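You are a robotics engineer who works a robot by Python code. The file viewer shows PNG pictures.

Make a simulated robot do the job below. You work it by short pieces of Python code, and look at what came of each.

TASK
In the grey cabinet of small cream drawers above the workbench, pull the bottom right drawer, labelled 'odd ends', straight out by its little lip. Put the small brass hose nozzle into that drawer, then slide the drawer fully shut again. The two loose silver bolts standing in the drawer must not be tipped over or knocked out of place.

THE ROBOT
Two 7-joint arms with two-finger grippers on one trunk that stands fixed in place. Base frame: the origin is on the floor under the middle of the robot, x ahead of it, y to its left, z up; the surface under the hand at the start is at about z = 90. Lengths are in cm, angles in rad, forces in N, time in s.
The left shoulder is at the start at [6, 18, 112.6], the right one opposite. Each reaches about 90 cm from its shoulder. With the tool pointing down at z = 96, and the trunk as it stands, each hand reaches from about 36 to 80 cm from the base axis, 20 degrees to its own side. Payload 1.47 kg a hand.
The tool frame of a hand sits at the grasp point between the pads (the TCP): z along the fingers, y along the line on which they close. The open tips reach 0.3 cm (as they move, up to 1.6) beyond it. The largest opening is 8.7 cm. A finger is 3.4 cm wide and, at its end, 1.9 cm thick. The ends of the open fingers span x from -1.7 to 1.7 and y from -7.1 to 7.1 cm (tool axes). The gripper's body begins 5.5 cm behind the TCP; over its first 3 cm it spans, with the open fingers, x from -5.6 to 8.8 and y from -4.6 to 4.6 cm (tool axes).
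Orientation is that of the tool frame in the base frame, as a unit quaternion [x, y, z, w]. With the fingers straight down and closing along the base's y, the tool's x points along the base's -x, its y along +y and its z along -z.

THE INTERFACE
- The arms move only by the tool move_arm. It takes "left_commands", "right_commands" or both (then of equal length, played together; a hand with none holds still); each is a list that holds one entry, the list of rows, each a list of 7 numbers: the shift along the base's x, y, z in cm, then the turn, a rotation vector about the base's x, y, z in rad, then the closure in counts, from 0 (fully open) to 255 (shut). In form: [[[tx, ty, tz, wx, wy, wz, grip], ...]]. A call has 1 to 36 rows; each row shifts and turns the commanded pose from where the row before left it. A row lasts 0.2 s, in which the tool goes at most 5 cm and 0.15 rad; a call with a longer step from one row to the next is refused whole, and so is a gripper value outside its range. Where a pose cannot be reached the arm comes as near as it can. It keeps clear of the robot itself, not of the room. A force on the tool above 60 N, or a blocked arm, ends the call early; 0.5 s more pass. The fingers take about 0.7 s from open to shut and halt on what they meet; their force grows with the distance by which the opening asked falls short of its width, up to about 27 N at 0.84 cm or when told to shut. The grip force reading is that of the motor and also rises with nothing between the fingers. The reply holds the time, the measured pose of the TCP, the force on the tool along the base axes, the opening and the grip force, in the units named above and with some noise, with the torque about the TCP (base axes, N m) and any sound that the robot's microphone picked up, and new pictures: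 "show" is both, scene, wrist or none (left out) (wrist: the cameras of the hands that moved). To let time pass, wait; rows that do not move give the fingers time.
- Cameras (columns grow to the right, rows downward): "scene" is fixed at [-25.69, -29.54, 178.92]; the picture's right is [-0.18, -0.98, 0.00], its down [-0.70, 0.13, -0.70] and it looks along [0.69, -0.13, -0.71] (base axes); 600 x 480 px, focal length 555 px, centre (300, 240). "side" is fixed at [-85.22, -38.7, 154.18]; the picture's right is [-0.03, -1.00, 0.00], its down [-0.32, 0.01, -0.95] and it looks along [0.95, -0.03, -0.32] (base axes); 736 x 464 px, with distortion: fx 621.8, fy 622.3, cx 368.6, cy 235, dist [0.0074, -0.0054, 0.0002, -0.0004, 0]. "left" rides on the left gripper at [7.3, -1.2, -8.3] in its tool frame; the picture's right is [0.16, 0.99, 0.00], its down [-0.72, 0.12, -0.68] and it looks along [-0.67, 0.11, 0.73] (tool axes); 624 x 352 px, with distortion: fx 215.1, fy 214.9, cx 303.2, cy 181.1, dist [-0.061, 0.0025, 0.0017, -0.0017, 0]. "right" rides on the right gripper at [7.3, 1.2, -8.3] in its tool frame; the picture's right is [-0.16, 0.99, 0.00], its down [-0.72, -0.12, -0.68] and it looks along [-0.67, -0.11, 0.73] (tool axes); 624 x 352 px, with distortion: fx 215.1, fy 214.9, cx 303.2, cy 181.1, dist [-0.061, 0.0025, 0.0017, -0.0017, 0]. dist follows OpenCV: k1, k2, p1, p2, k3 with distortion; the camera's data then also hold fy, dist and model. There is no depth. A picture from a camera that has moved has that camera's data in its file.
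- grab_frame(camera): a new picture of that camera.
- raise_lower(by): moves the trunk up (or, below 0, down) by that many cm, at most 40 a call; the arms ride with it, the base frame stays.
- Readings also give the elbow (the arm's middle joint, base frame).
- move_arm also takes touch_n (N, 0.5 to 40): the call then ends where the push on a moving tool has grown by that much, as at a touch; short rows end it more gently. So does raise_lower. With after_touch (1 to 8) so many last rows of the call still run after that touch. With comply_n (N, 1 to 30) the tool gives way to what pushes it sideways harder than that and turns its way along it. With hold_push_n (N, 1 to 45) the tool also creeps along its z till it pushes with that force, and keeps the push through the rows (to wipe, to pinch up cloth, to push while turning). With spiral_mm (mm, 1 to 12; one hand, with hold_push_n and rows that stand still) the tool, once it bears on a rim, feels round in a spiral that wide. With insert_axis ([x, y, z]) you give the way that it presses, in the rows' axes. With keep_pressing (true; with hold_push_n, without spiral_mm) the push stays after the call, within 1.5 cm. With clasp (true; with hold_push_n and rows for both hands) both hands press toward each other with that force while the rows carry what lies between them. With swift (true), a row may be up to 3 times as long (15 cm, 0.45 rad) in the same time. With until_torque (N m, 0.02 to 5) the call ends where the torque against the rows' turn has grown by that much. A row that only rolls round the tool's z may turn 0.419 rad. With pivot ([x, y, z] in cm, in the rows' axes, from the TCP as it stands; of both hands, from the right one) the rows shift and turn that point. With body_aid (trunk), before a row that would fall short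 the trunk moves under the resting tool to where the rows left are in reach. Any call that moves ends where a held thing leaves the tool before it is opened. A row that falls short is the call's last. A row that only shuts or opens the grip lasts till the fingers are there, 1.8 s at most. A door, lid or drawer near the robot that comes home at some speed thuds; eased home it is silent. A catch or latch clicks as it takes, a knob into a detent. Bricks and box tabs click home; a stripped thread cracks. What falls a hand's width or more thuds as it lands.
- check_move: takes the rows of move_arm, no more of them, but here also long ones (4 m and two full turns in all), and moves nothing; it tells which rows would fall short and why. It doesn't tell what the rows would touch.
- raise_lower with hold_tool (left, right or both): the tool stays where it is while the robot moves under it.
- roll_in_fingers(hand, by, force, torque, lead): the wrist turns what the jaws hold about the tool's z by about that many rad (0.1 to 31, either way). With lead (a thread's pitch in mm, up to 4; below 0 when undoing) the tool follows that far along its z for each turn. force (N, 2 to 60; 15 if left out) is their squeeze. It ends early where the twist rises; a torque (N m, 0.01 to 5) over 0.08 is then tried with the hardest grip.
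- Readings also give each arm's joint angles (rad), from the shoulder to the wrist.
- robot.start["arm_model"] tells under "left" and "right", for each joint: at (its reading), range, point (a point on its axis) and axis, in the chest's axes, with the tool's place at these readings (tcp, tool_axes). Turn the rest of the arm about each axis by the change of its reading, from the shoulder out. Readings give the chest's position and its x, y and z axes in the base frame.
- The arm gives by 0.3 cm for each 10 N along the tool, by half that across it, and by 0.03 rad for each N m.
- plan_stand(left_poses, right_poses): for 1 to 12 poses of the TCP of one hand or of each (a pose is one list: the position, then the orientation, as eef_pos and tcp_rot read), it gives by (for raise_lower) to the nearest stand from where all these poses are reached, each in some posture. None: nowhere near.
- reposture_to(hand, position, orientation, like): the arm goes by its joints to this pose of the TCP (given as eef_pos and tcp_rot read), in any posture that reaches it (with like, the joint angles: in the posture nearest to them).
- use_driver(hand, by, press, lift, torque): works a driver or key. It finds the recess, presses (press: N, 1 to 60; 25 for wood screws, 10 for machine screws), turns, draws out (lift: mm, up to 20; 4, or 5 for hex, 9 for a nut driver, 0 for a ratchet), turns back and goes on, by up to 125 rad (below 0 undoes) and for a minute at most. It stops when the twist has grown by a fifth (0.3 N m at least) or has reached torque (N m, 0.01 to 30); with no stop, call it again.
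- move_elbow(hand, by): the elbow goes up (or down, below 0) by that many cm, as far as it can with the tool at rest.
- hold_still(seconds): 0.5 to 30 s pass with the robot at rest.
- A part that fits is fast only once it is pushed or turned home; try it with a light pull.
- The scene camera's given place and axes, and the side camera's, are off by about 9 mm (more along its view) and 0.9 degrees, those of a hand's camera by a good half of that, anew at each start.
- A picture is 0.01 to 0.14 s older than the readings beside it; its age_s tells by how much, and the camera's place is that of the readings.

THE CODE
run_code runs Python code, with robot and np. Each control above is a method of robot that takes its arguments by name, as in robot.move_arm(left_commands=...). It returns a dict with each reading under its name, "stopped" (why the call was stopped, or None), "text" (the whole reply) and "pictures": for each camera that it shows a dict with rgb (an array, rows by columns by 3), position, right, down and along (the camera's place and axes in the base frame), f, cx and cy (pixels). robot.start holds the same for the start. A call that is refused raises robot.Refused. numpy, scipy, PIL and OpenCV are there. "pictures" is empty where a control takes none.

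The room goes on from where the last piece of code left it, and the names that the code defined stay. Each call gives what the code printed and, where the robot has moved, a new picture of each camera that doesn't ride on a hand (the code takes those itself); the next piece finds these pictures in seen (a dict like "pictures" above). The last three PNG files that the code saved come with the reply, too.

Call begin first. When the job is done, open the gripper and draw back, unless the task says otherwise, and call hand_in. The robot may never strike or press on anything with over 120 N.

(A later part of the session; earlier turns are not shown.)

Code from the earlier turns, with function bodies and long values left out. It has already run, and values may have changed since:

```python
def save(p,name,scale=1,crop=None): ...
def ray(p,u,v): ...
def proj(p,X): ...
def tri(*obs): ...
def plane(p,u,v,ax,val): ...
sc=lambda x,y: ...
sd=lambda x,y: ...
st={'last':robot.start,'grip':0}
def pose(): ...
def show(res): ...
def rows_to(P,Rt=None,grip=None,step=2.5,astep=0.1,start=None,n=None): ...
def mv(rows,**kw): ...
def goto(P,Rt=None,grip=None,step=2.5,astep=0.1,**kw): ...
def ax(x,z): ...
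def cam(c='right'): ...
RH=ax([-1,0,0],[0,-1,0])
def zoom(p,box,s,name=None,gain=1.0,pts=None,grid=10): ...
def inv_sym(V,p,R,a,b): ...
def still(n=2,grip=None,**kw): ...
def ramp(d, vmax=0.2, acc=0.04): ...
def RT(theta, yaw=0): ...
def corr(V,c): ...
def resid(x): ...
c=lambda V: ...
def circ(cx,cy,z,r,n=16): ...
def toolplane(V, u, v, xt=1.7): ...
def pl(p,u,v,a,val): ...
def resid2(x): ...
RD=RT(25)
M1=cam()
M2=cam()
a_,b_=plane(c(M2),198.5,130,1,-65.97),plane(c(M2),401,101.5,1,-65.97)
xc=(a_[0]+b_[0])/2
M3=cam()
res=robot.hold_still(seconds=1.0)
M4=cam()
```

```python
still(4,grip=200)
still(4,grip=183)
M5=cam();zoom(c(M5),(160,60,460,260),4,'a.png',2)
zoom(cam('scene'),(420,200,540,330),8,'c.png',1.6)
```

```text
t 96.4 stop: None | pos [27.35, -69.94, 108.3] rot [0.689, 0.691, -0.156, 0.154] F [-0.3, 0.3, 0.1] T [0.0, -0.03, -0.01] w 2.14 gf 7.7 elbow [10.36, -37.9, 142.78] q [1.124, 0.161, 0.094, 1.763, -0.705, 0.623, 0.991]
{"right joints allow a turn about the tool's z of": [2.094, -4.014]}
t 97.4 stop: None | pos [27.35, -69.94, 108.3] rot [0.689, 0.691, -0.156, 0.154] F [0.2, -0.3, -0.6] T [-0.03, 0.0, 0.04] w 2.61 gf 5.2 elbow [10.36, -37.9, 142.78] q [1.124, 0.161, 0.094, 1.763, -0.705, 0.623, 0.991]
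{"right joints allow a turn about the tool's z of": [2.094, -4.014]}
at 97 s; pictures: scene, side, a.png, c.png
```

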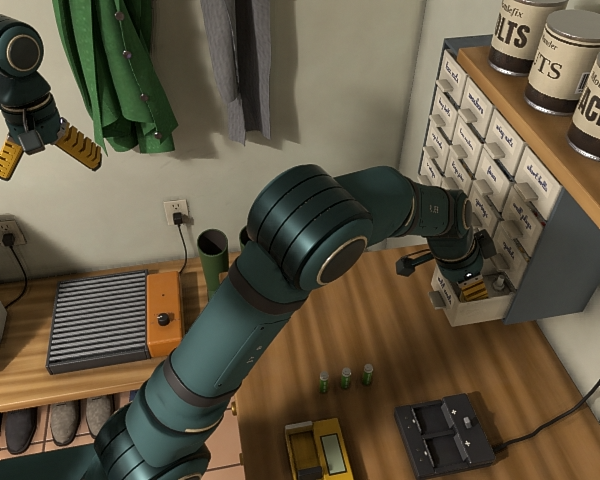

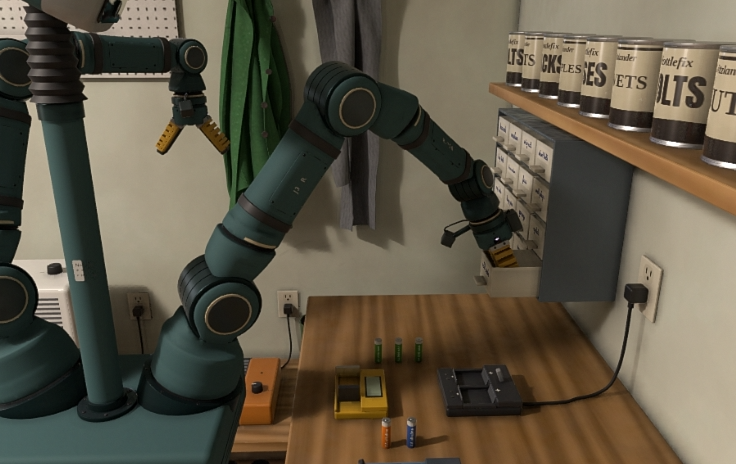

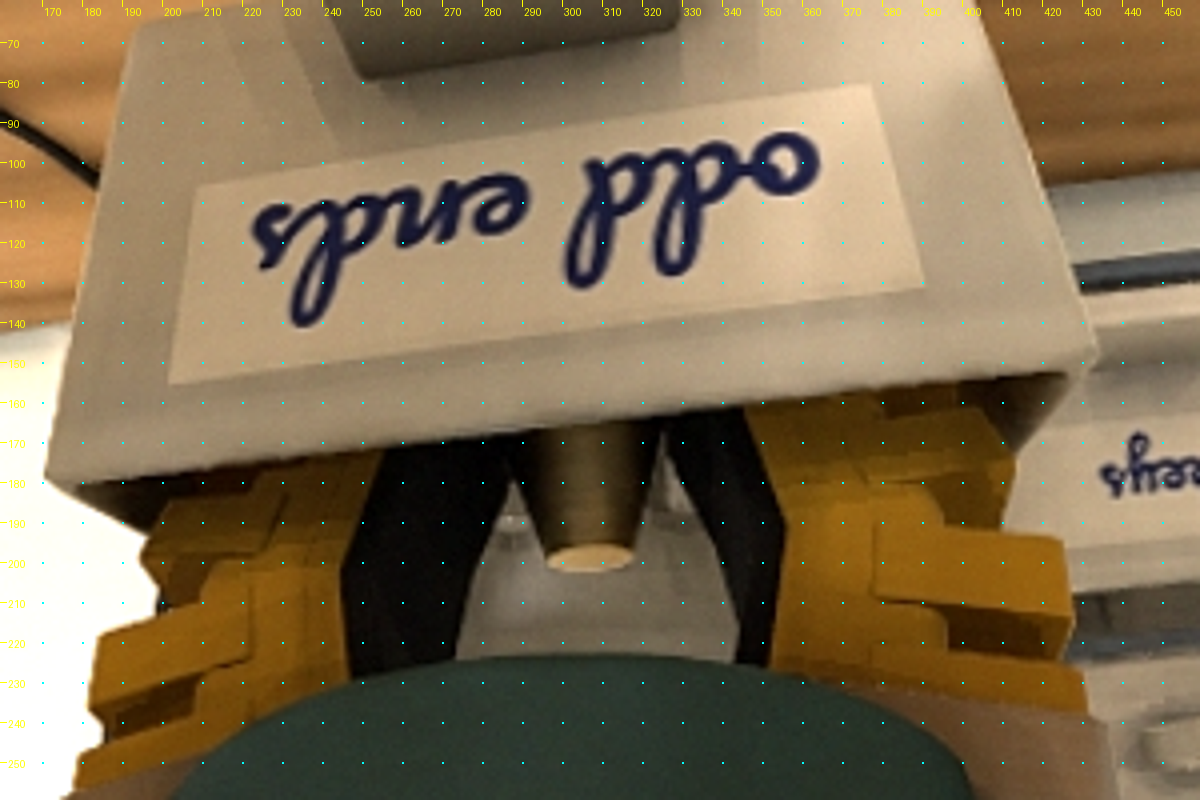

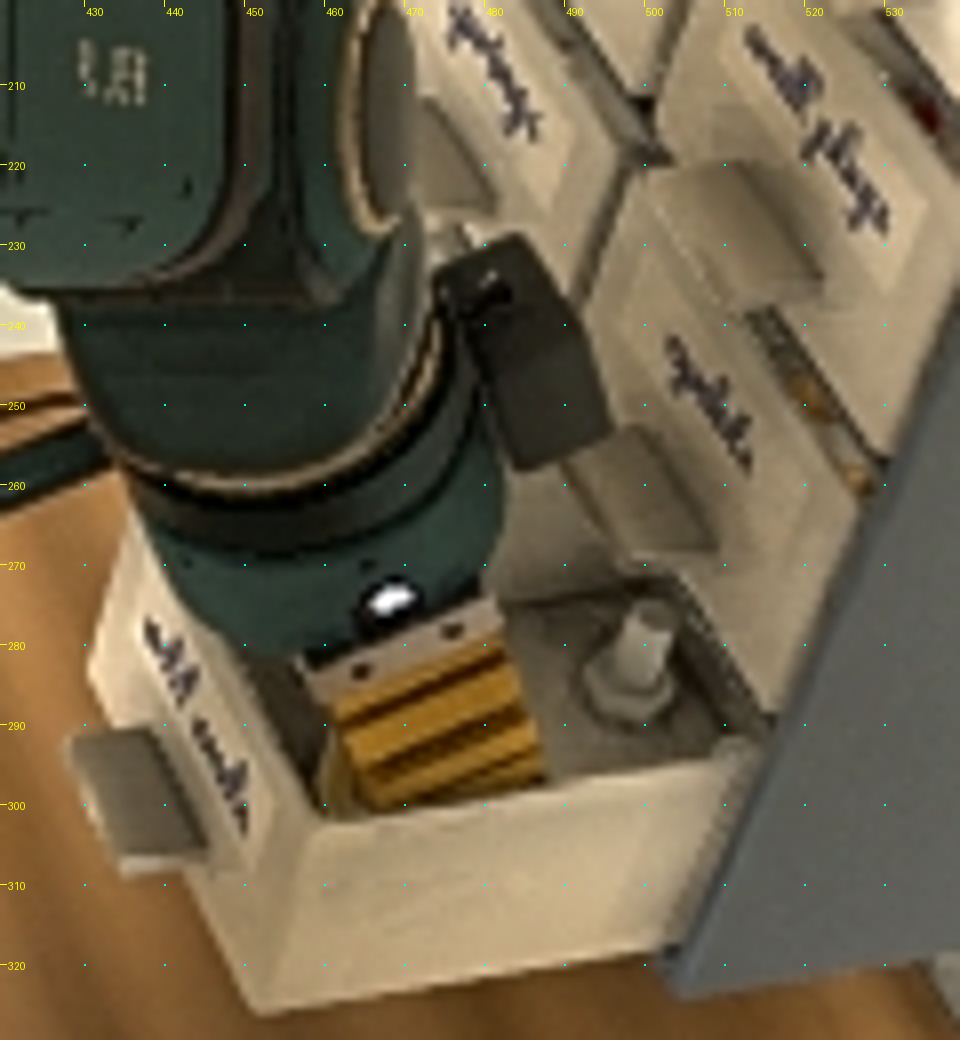

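```python
zd=RD.apply([0,0,1])
mv(ramp(-2.5*zd,0.25,0.08),touch_n=3)
M6=cam();zoom(c(M6),(160,60,460,260),4,'a.png',2)
mv(ramp(-6*zd,0.7,0.2),touch_n=4)
goto([27.44,-66.5,116.1],RD,grip=60,step=0.6);still(3)
M7=cam();zoom(c(M7),(215,0,395,170),6,'b.png',2)
zoom(cam('side'),(420,170,560,310),6,'c.png',1.6)
```

```text
t 100.3 stop: None | pos [27.36, -68.94, 110.49] rot [0.689, 0.691, -0.156, 0.154] F [0.2, 1.4, -0.6] T [0.01, 0.02, 0.03] w 2.61 gf 4.4 elbow [9.97, -36.76, 144.06] q [1.112, 0.112, 0.101, 1.77, -0.677, 0.667, 0.969]
{"right joints allow a turn about the tool's z of": [2.094, -4.014]}
t 103.3 stop: None | pos [27.36, -66.24, 115.92] rot [0.689, 0.691, -0.156, 0.154] F [-0.8, 0.9, 0.8] T [0.02, -0.03, 0.0] w 2.61 gf 5.0 elbow [7.74, -33.1, 145.85] q [1.077, -0.002, 0.119, 1.777, -0.623, 0.78, 0.93]
{"right joints allow a turn about the tool's z of": [1.92, -3.84]}
t 104.0 stop: None | pos [27.38, -66.57, 116.15] rot [0.69, 0.691, -0.152, 0.152] F [-0.2, -0.3, -0.3] T [-0.04, -0.03, 0.01] w 6.75 gf 3.4 elbow [8.41, -33.54, 145.7] q [1.079, 0.002, 0.115, 1.761, -0.604, 0.791, 0.908]
{"right joints allow a turn about the tool's z of": [2.094, -3.84]}
t 104.7 stop: None | pos [27.38, -66.56, 116.15] rot [0.69, 0.691, -0.152, 0.152] F [0.2, 0.4, 0.2] T [-0.01, -0.01, 0.04] w 6.75 gf 3.2 elbow [8.41, -33.54, 145.7] q [1.079, 0.002, 0.115, 1.763, -0.604, 0.791, 0.909]
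{"right joints allow a turn about the tool's z of": [2.094, -3.84]}
at 105 s; pictures: scene, side, a.png, b.png, c.png
```

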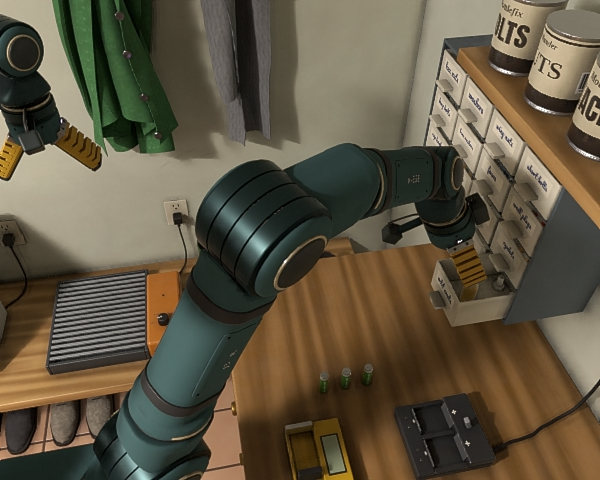

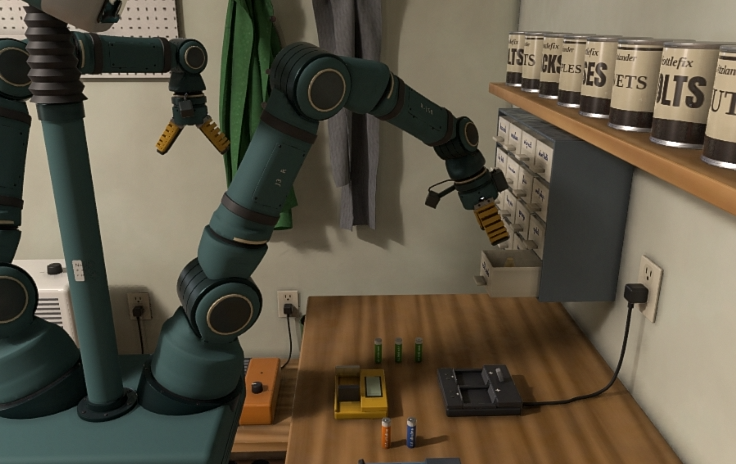

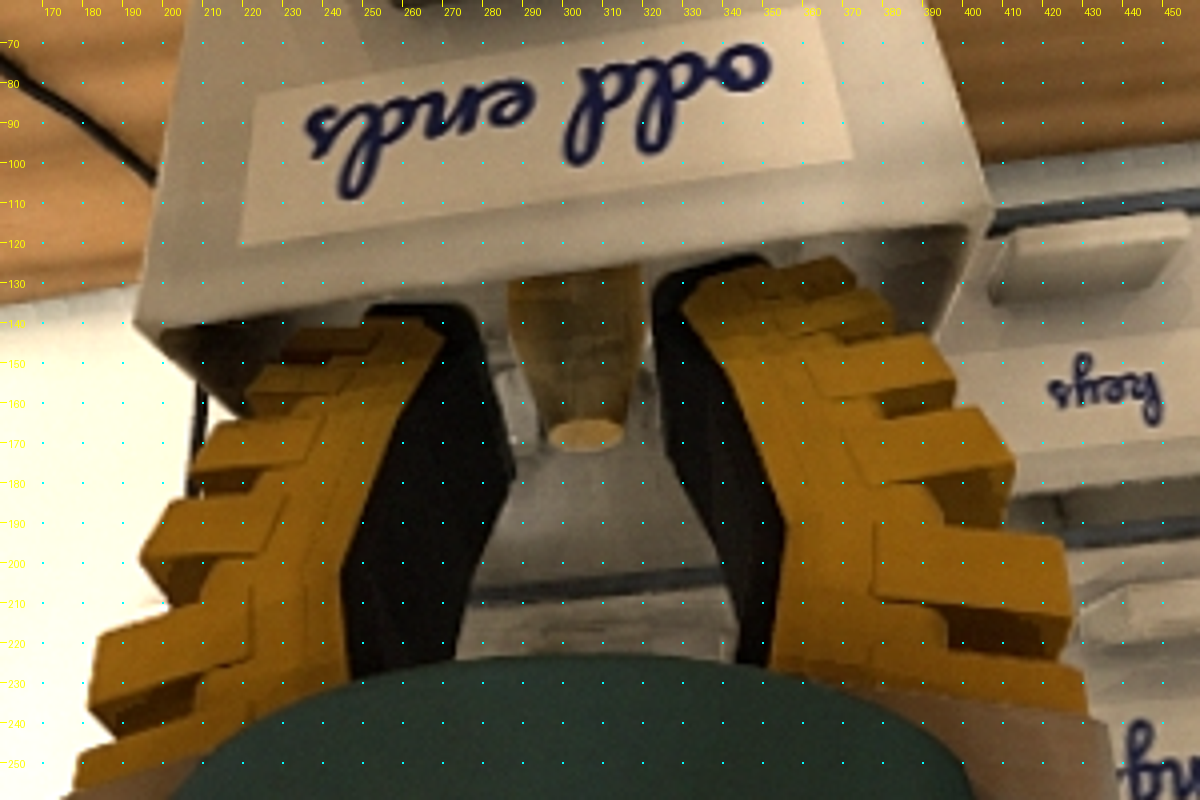

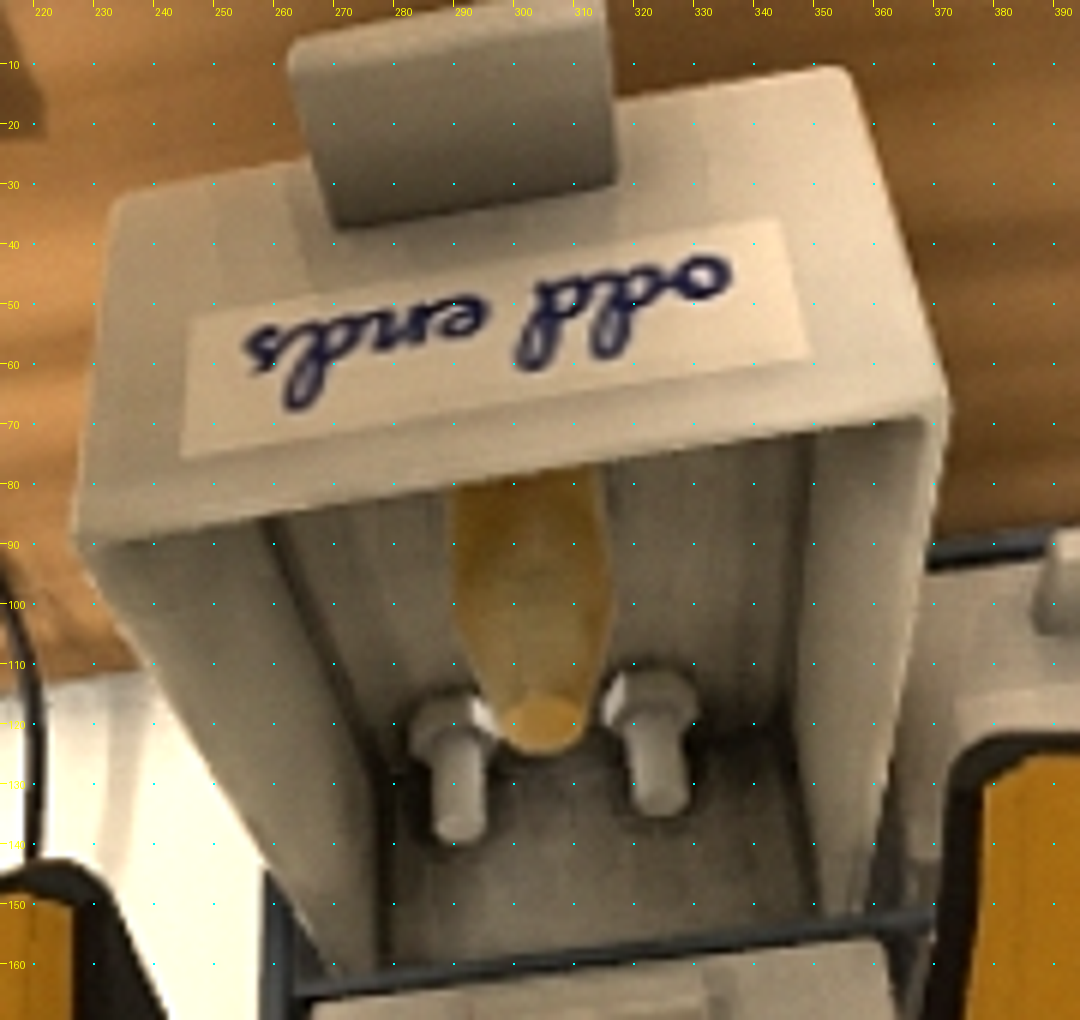

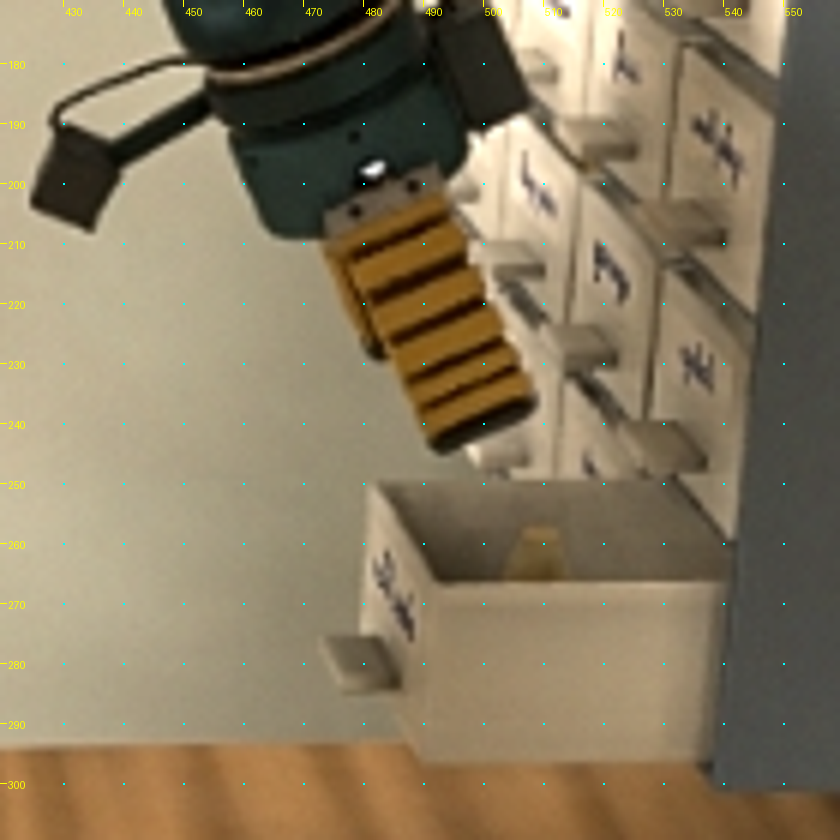

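```python
goto([28,-58,118],RT(25),grip=200,step=2)
goto([28,-57,118],RH)
goto([27.47,-58,105.35],RH,step=2);still(2)
goto([27.47,-61,105.35],RH,step=0.6);still(2)
A=cam();zoom(c(A),(180,40,420,240),5,'a.png',2)
zoom(cam('side'),(430,220,570,320),7,'b.png',1.5)
```

```text
t 106.2 stop: None | pos [27.91, -58.12, 118.05] rot [0.691, 0.69, -0.154, 0.152] F [0.3, 0.0, 0.3] T [-0.01, -0.03, -0.02] w 2.0 gf 4.8 elbow [5.25, -28.19, 147.55] q [1.011, -0.169, 0.188, 1.967, -0.667, 0.838, 1.084]
{"right joints allow a turn about the tool's z of": [1.92, -4.189]}
t 110.4 stop: None | pos [27.9, -56.87, 117.96] rot [0.002, 0.708, -0.706, 0.001] F [0.0, -0.1, -1.2] T [0.04, 0.04, 0.0] w 2.0 gf 4.6 elbow [9.27, -33.06, 146.07] q [1.007, 0.014, 0.361, 2.48, -2.293, 1.503, 1.066]
{"right joints allow a turn about the tool's z of": [1.92, -4.014]}
t 112.2 stop: None | pos [27.49, -58.11, 105.25] rot [0.003, 0.707, -0.707, 0.001] F [0.6, -0.9, -0.5] T [0.02, 0.0, 0.02] w 2.0 gf 5.9 elbow [15.81, -43.75, 136.3] q [1.093, 0.442, 0.325, 2.452, -2.471, 1.808, 1.286]
{"right joints allow a turn about the tool's z of": [2.094, -4.538]}
t 112.6 stop: None | pos [27.48, -58.09, 105.28] rot [0.003, 0.708, -0.706, 0.001] F [0.1, 0.6, -0.3] T [0.03, 0.0, 0.0] w 2.0 gf 4.8 elbow [15.56, -43.86, 136.79] q [1.093, 0.44, 0.325, 2.454, -2.471, 1.806, 1.285]
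{"right joints allow a turn about the tool's z of": [2.094, -4.538]}
t 114.0 stop: None | pos [27.41, -60.88, 105.3] rot [0.002, -0.706, 0.709, 0.002] F [-0.8, 0.0, -1.0] T [0.01, 0.01, -0.01] w 2.0 gf 4.8 elbow [15.1, -43.78, 136.46] q [1.115, 0.431, 0.29, 2.389, -2.524, 1.735, 1.255]
{"right joints allow a turn about the tool's z of": [2.269, -4.538]}
t 114.5 stop: None | pos [27.41, -60.85, 105.28] rot [0.002, -0.706, 0.709, 0.002] F [1.1, -0.1, -0.1] T [-0.01, -0.02, 0.0] w 2.0 gf 4.9 elbow [15.12, -43.92, 136.77] q [1.115, 0.431, 0.29, 2.389, -2.524, 1.735, 1.255]
{"right joints allow a turn about the tool's z of": [2.269, -4.538]}
at 115 s; pictures: scene, side, a.png, b.png
```

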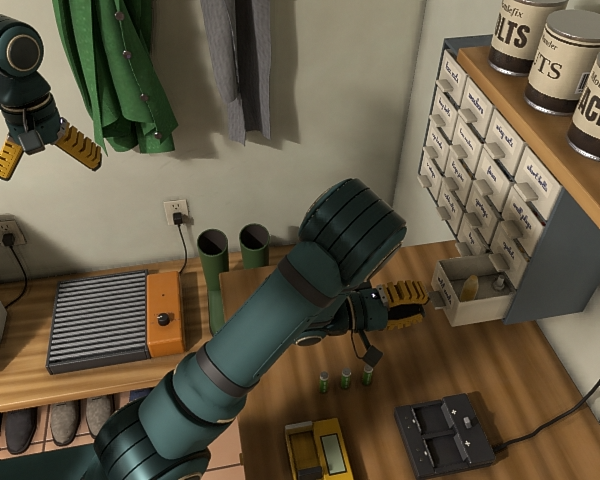

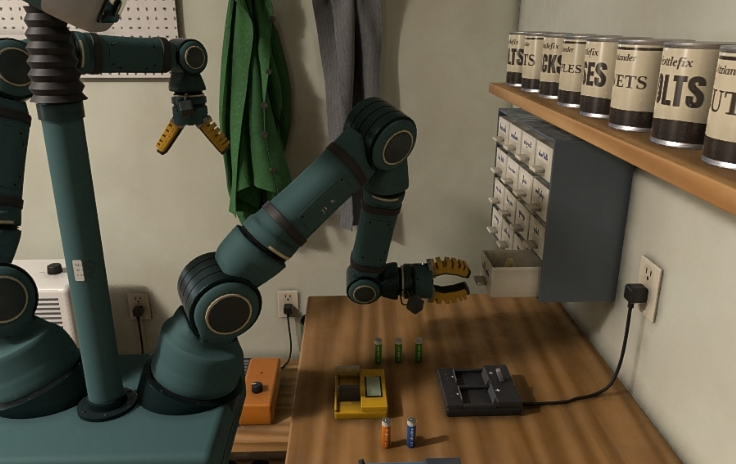

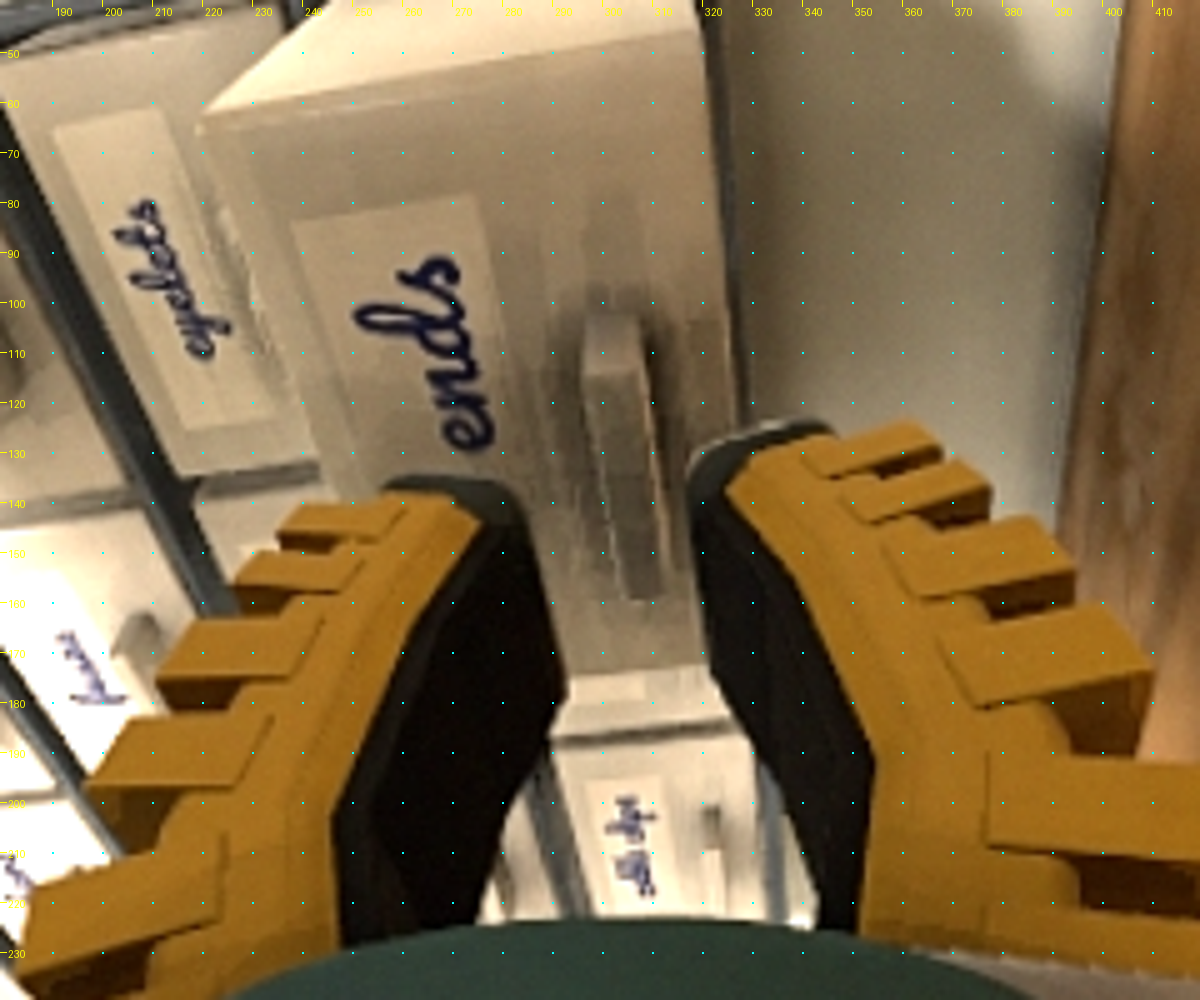

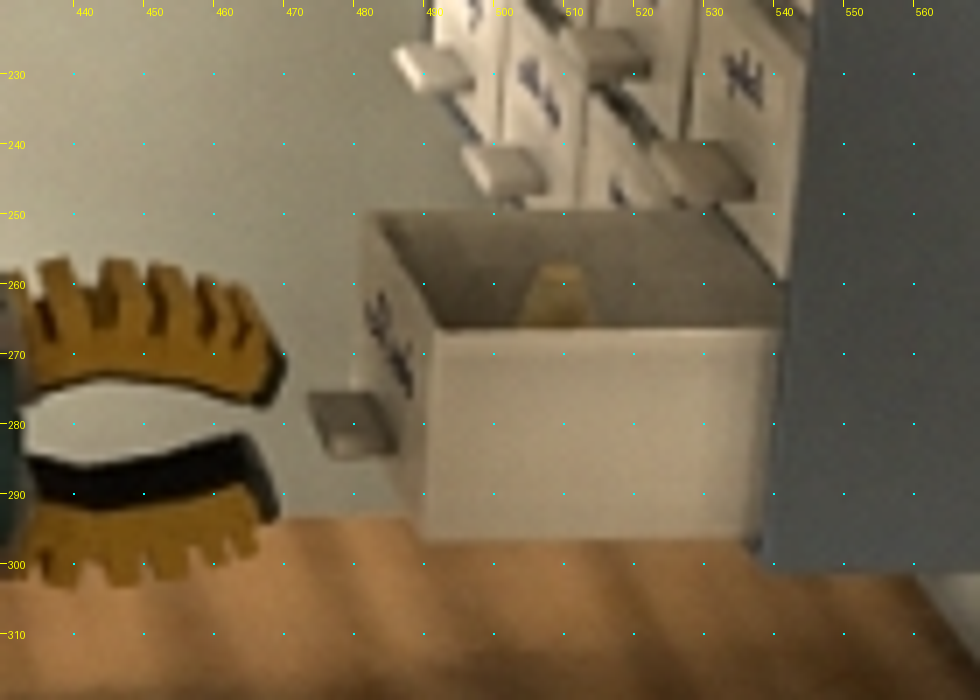

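```python
goto([27.47,-63.4,105.35],RH,step=0.3,touch_n=3)
still(3,grip=218)
mv([[0,-0.05,0,0,0,0,218]]*18+[[0,-0.08,0,0,0,0,218]]*3+[[0,-0.12,0,0,0,0,218]]*12+[[0,-0.08,0,0,0,0,218],[0,-0.04,0,0,0,0,218]],touch_n=5)
still(2)
A=cam();zoom(c(A),(180,40,420,240),5,'a.png',2)
zoom(cam('scene'),(420,230,540,330),9,'c.png',1.5)
```

```text
t 116.7 stop: None | pos [27.76, -63.34, 105.5] rot [-0.001, 0.708, -0.706, -0.001] F [-0.3, 0.4, 0.4] T [-0.02, -0.02, 0.0] w 2.0 gf 5.0 elbow [14.4, -44.41, 136.54] q [1.161, 0.428, 0.304, 2.327, -2.555, 1.663, 1.222]
{"right joints allow a turn about the tool's z of": [2.269, -5.934]}
t 117.9 stop: None | pos [27.78, -63.33, 105.5] rot [0.002, 0.708, -0.706, 0.002] F [0.6, 0.4, 0.0] T [-0.02, -0.01, 0.04] w 1.44 gf 4.9 elbow [14.4, -44.41, 136.54] q [1.161, 0.429, 0.304, 2.327, -2.557, 1.665, 1.23]
{"right joints allow a turn about the tool's z of": [2.269, -5.934]}
t 125.1 stop: None | pos [27.78, -66.11, 105.5] rot [0.002, 0.708, -0.706, 0.002] F [0.7, 1.1, -0.4] T [-0.02, 0.01, 0.02] w 1.44 gf 4.6 elbow [13.94, -44.63, 136.67] q [1.18, 0.433, 0.278, 2.257, -2.594, 1.593, 1.216]
{"right joints allow a turn about the tool's z of": [2.269, -5.934]}
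t 125.6 stop: None | pos [27.78, -66.11, 105.5] rot [0.002, 0.708, -0.706, 0.002] F [0.2, 0.5, 0.8] T [0.0, -0.02, -0.02] w 1.44 gf 4.7 elbow [13.94, -44.63, 136.67] q [1.18, 0.433, 0.278, 2.257, -2.594, 1.593, 1.216]
{"right joints allow a turn about the tool's z of": [2.269, -5.934]}
at 126 s; pictures: scene, side, a.png, c.png
```

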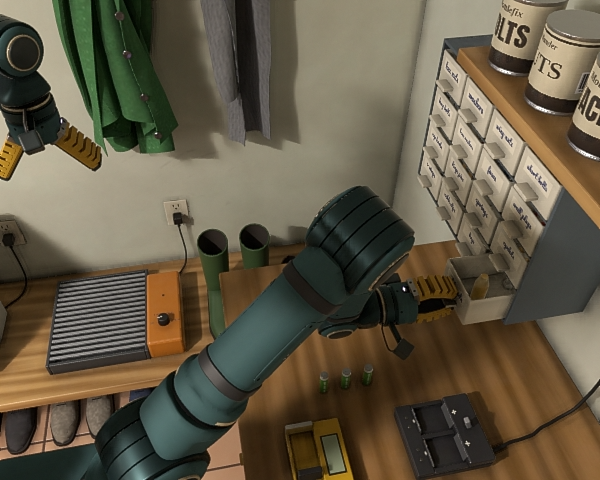

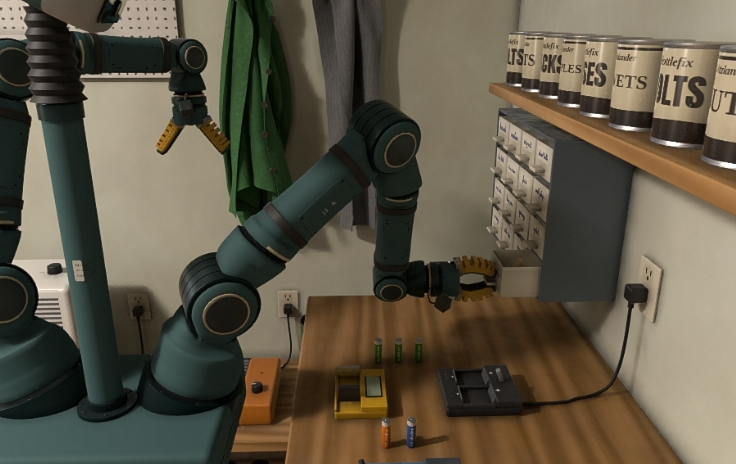

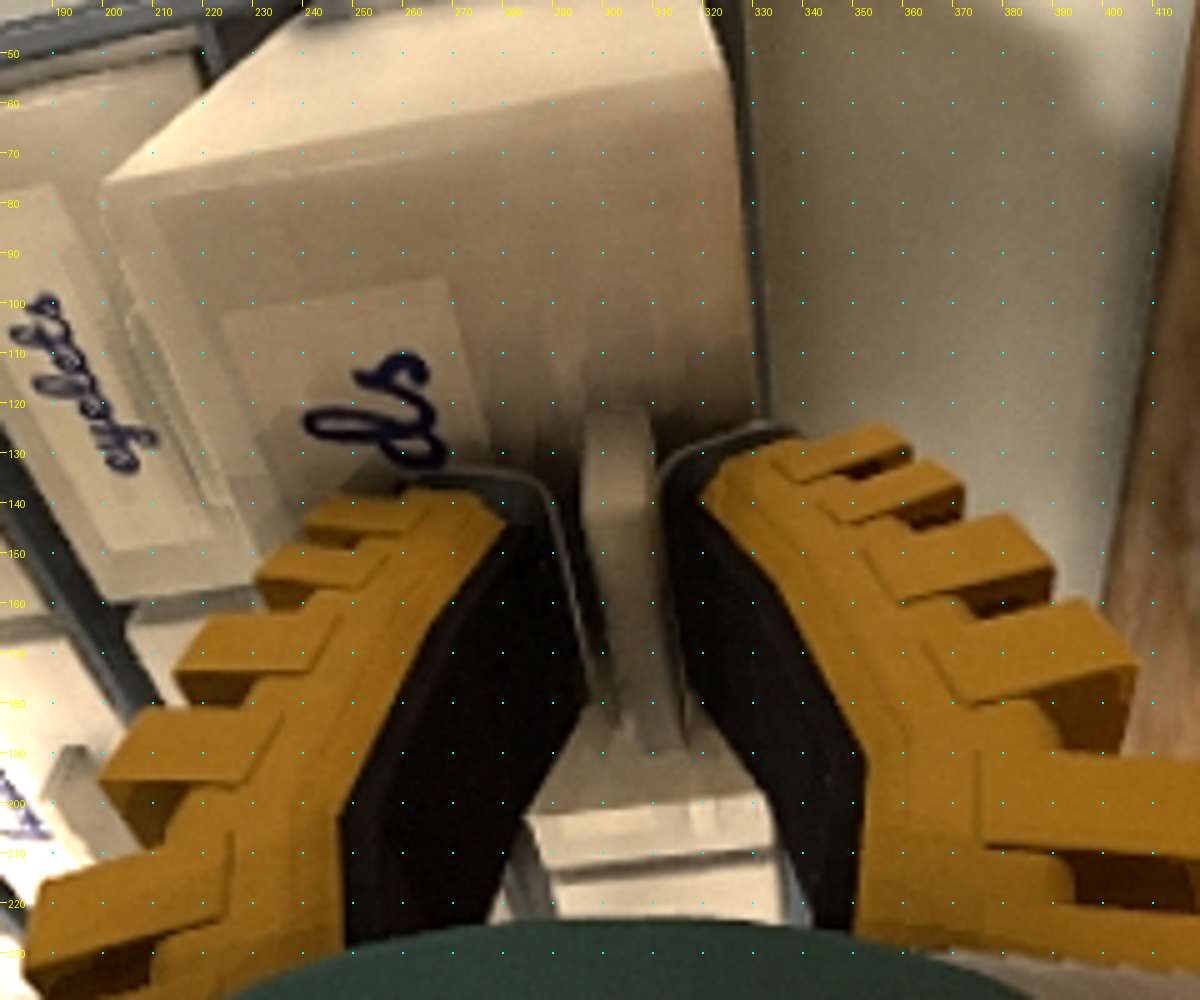

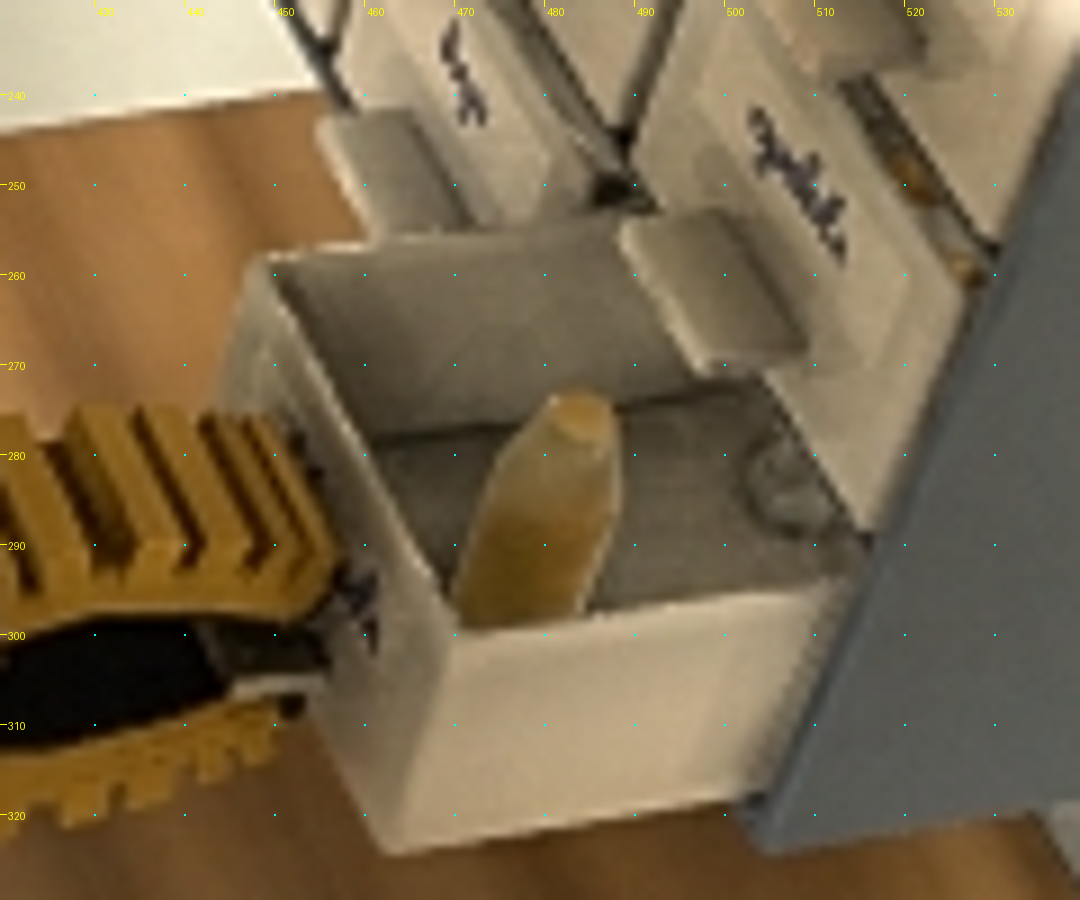

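```python
mv(ramp([0,-3.6,-0.08],0.13,0.03),touch_n=4)
zoom(cam('scene'),(430,230,550,330),9,'a.png',1.5)
zoom(cam('side'),(470,230,570,320),9,'b.png',1.5)
```

```text
t 126.8 stop: stopped in row 4 (right hand): the held thing left the tool; the commanded pose is now the measured one | pos [27.58, -66.17, 105.71] rot [0.002, 0.708, -0.706, 0.002] F [-0.4, 1.2, 0.5] T [0.03, 0.02, -0.01] w 1.44 gf 5.3 elbow [13.94, -44.63, 136.67] q [1.182, 0.431, 0.274, 2.257, -2.595, 1.592, 1.218]
{"right joints allow a turn about the tool's z of": [2.269, -5.934], 'stopped in row 4 (right hand)': 'the held thing left the tool; the commanded pose is now the measured one'}
at 127 s; pictures: scene, side, a.png, b.png
```

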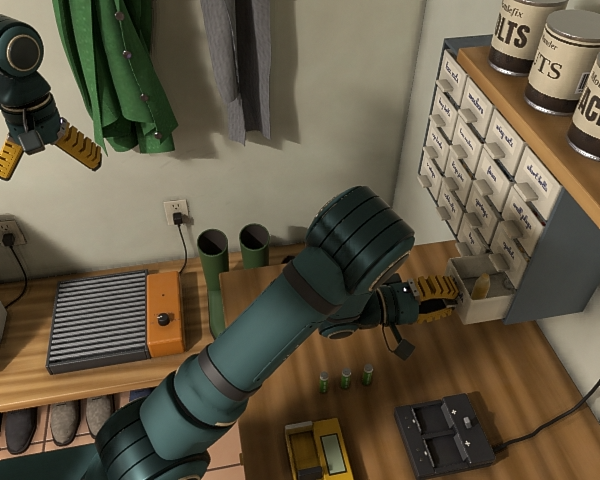

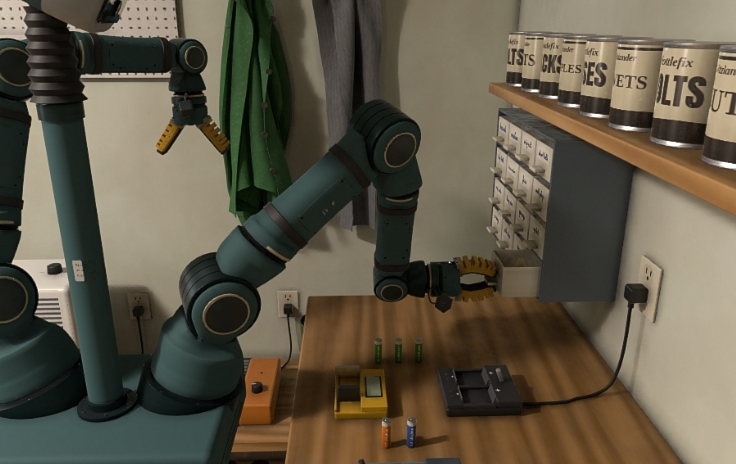

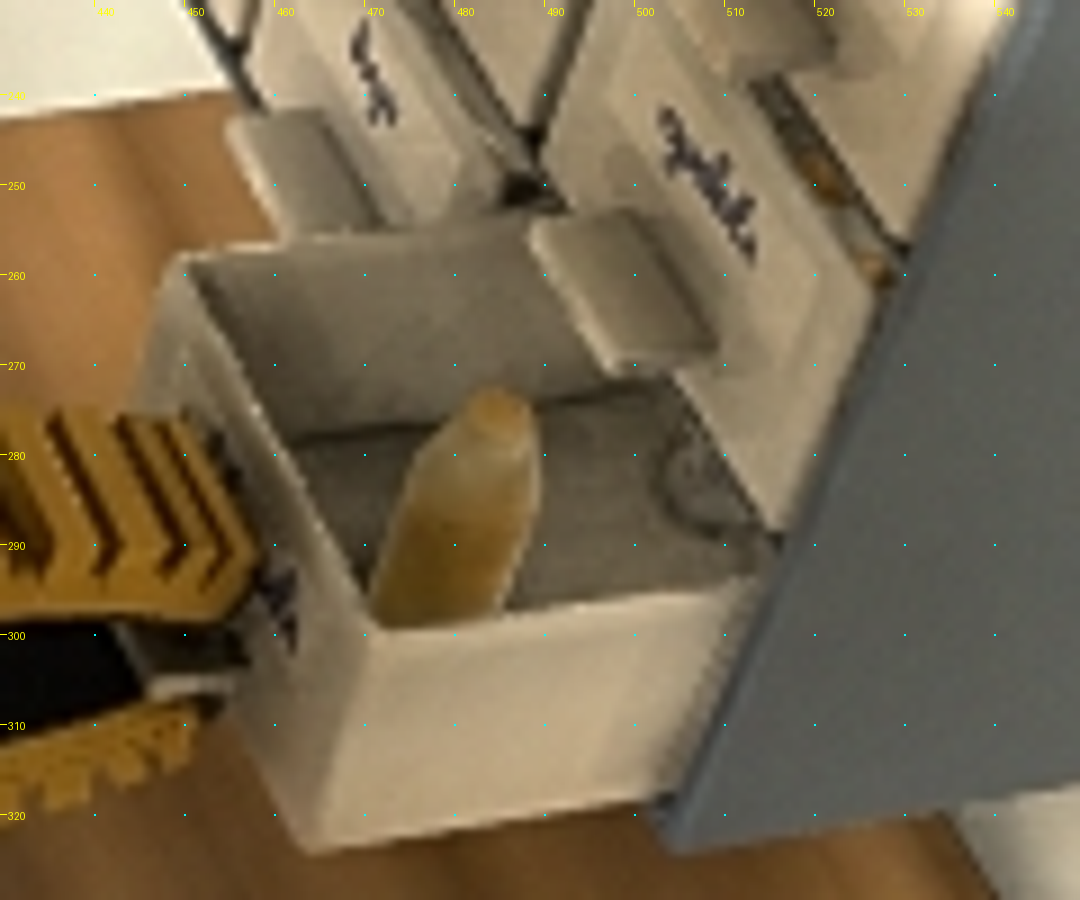

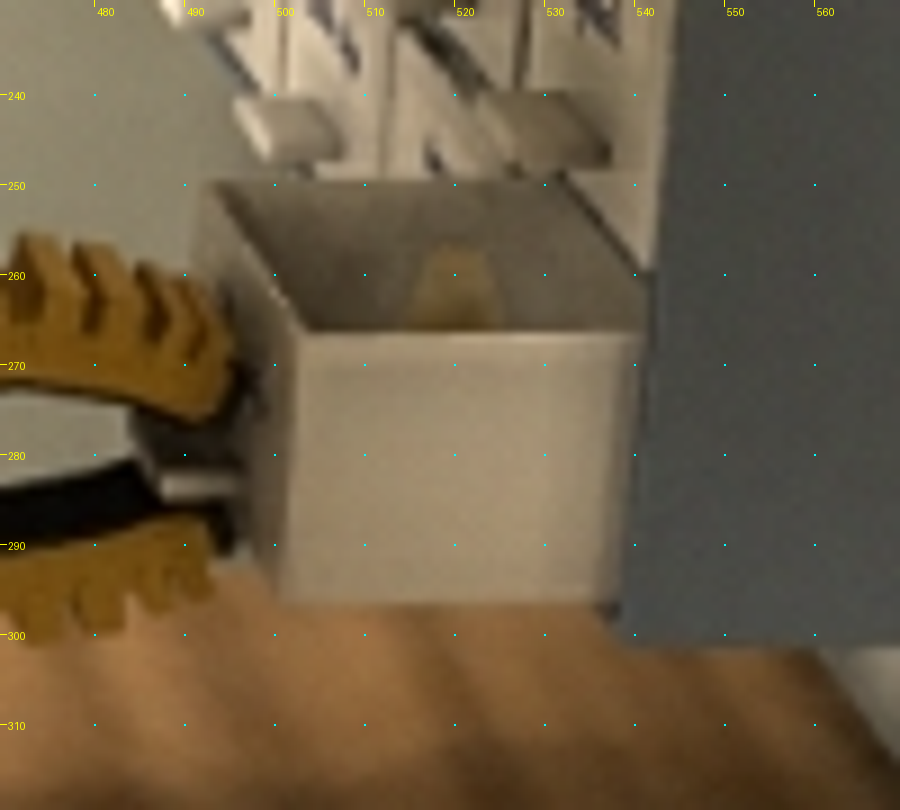

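```python
def push_to(y,v=0.13,tn=4):
    for i in range(6):
        p,R=pose()
        d=np.array([27.5,y,105.4])-p
        if abs(d[1])<0.15: break
        if abs(d[1])>4: d*=4/abs(d[1])
        res=mv(ramp(d,v,0.03),touch_n=tn)
        if res['stopped'] and 'held thing' not in res['stopped']: return res
push_to(-69.8)
zoom(cam('scene'),(430,230,550,330),9,'a.png',1.5)
zoom(cam('side'),(470,230,570,320),9,'b.png',1.5)
```

```text
t 133.4 stop: None | pos [27.55, -69.93, 105.28] rot [0.002, 0.708, -0.706, 0.002] F [0.6, 0.7, 0.3] T [0.02, 0.0, 0.01] w 1.44 gf 5.3 elbow [13.71, -45.1, 135.84] q [1.201, 0.456, 0.244, 2.155, -2.635, 1.506, 1.204]
{"right joints allow a turn about the tool's z of": [2.094, -5.934]}
at 133 s; pictures: scene, side, a.png, b.png
```

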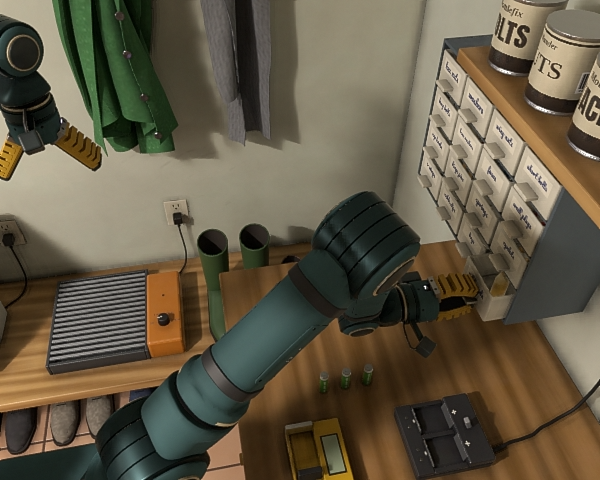

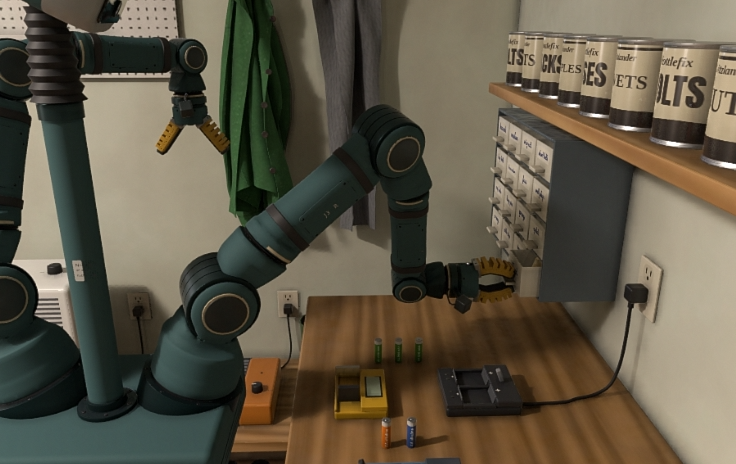

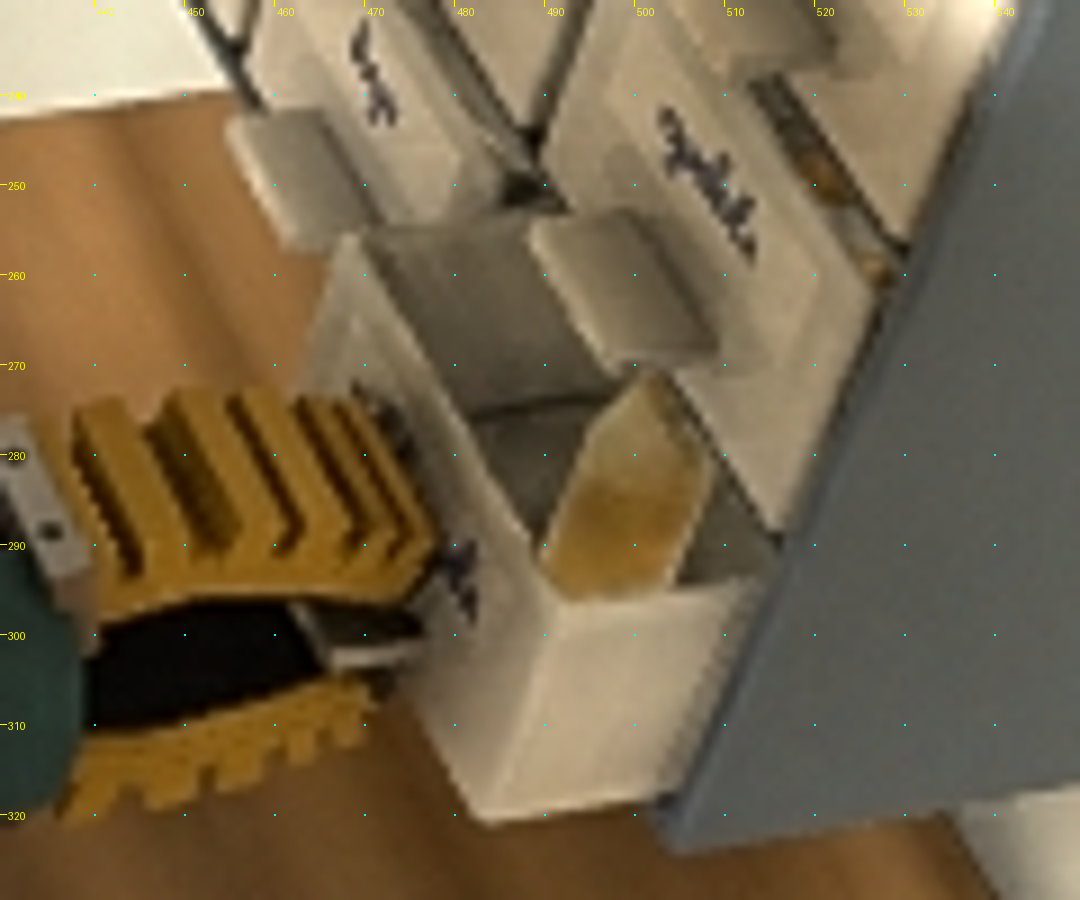

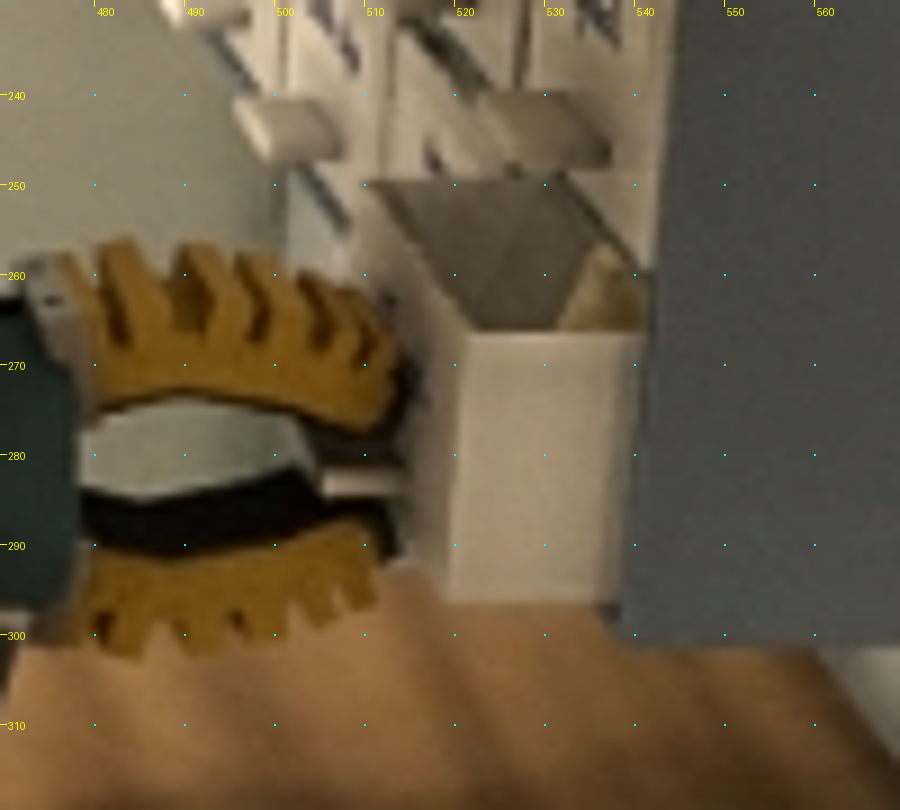

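```python
push_to(-72.9)
for i in range(4):
    res=mv([[0,-0.04,0,0,0,0,218]]*24,touch_n=5)
    if res['stopped'] and 'held thing' not in res['stopped']: break
    if pose()[0][1]<-73.8: break
still(3)
A=cam();zoom(c(A),(180,40,420,240),5,'a.png',2)
zoom(cam('side'),(470,230,570,320),9,'b.png',1.5)
```

```text
t 135.2 stop: stopped in row 7 (right hand): the held thing left the tool; the commanded pose is now the measured one | pos [27.64, -70.29, 105.13] rot [0.002, 0.708, -0.706, 0.002] F [-0.5, 0.7, 0.6] T [-0.02, -0.01, 0.0] w 1.44 gf 5.1 elbow [13.87, -45.23, 135.73] q [1.203, 0.459, 0.239, 2.143, -2.641, 1.496, 1.204]
{"right joints allow a turn about the tool's z of": [2.094, -5.934], 'stopped in row 7 (right hand)': 'the held thing left the tool; the commanded pose is now the measured one'}
t 140.2 stop: None | pos [27.35, -72.88, 105.56] rot [0.002, 0.708, -0.706, 0.002] F [-0.1, 0.8, -0.6] T [-0.01, 0.02, 0.03] w 1.44 gf 5.3 elbow [13.44, -45.68, 135.41] q [1.218, 0.466, 0.22, 2.073, -2.665, 1.428, 1.196]
{"right joints allow a turn about the tool's z of": [2.094, -5.934]}
t 141.3 stop: stopped in row 4 (right hand): the held thing left the tool; the commanded pose is now the measured one | pos [27.42, -72.97, 105.34] rot [0.002, 0.708, -0.706, 0.002] F [0.2, 0.4, 0.7] T [0.0, -0.01, 0.01] w 1.44 gf 5.3 elbow [13.55, -45.73, 135.13] q [1.218, 0.469, 0.22, 2.068, -2.665, 1.426, 1.194]
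{"right joints allow a turn about the tool's z of": [2.094, -5.934], 'stopped in row 4 (right hand)': 'the held thing left the tool; the commanded pose is now the measured one'}
t 146.2 stop: stopped in row 21 (right hand): the force on the tool changed by as much as was asked; the commanded pose now lies on the row's line, as far along as the tool got | pos [27.4, -73.53, 105.47] rot [0.002, 0.708, -0.706, 0.002] F [-0.5, 1.2, -0.3] T [0.03, -0.02, -0.01] w 1.44 gf 5.1 elbow [13.69, -45.65, 135.22] q [1.218, 0.473, 0.215, 2.051, -2.667, 1.412, 1.192]
{"right joints allow a turn about the tool's z of": [2.094, -5.934], 'stopped in row 21 (right hand)': "the force on the tool changed by as much as was asked; the commanded pose now lies on the row's line, as far along as the tool got"}
t 146.8 stop: None | pos [27.4, -73.53, 105.46] rot [0.002, 0.708, -0.706, 0.002] F [-0.4, 0.9, -0.2] T [0.02, 0.01, 0.0] w 1.44 gf 4.8 elbow [13.69, -45.65, 135.22] q [1.218, 0.473, 0.215, 2.051, -2.667, 1.412, 1.192]
{"right joints allow a turn about the tool's z of": [2.094, -5.934]}
at 147 s; pictures: scene, side, a.png, b.png
```

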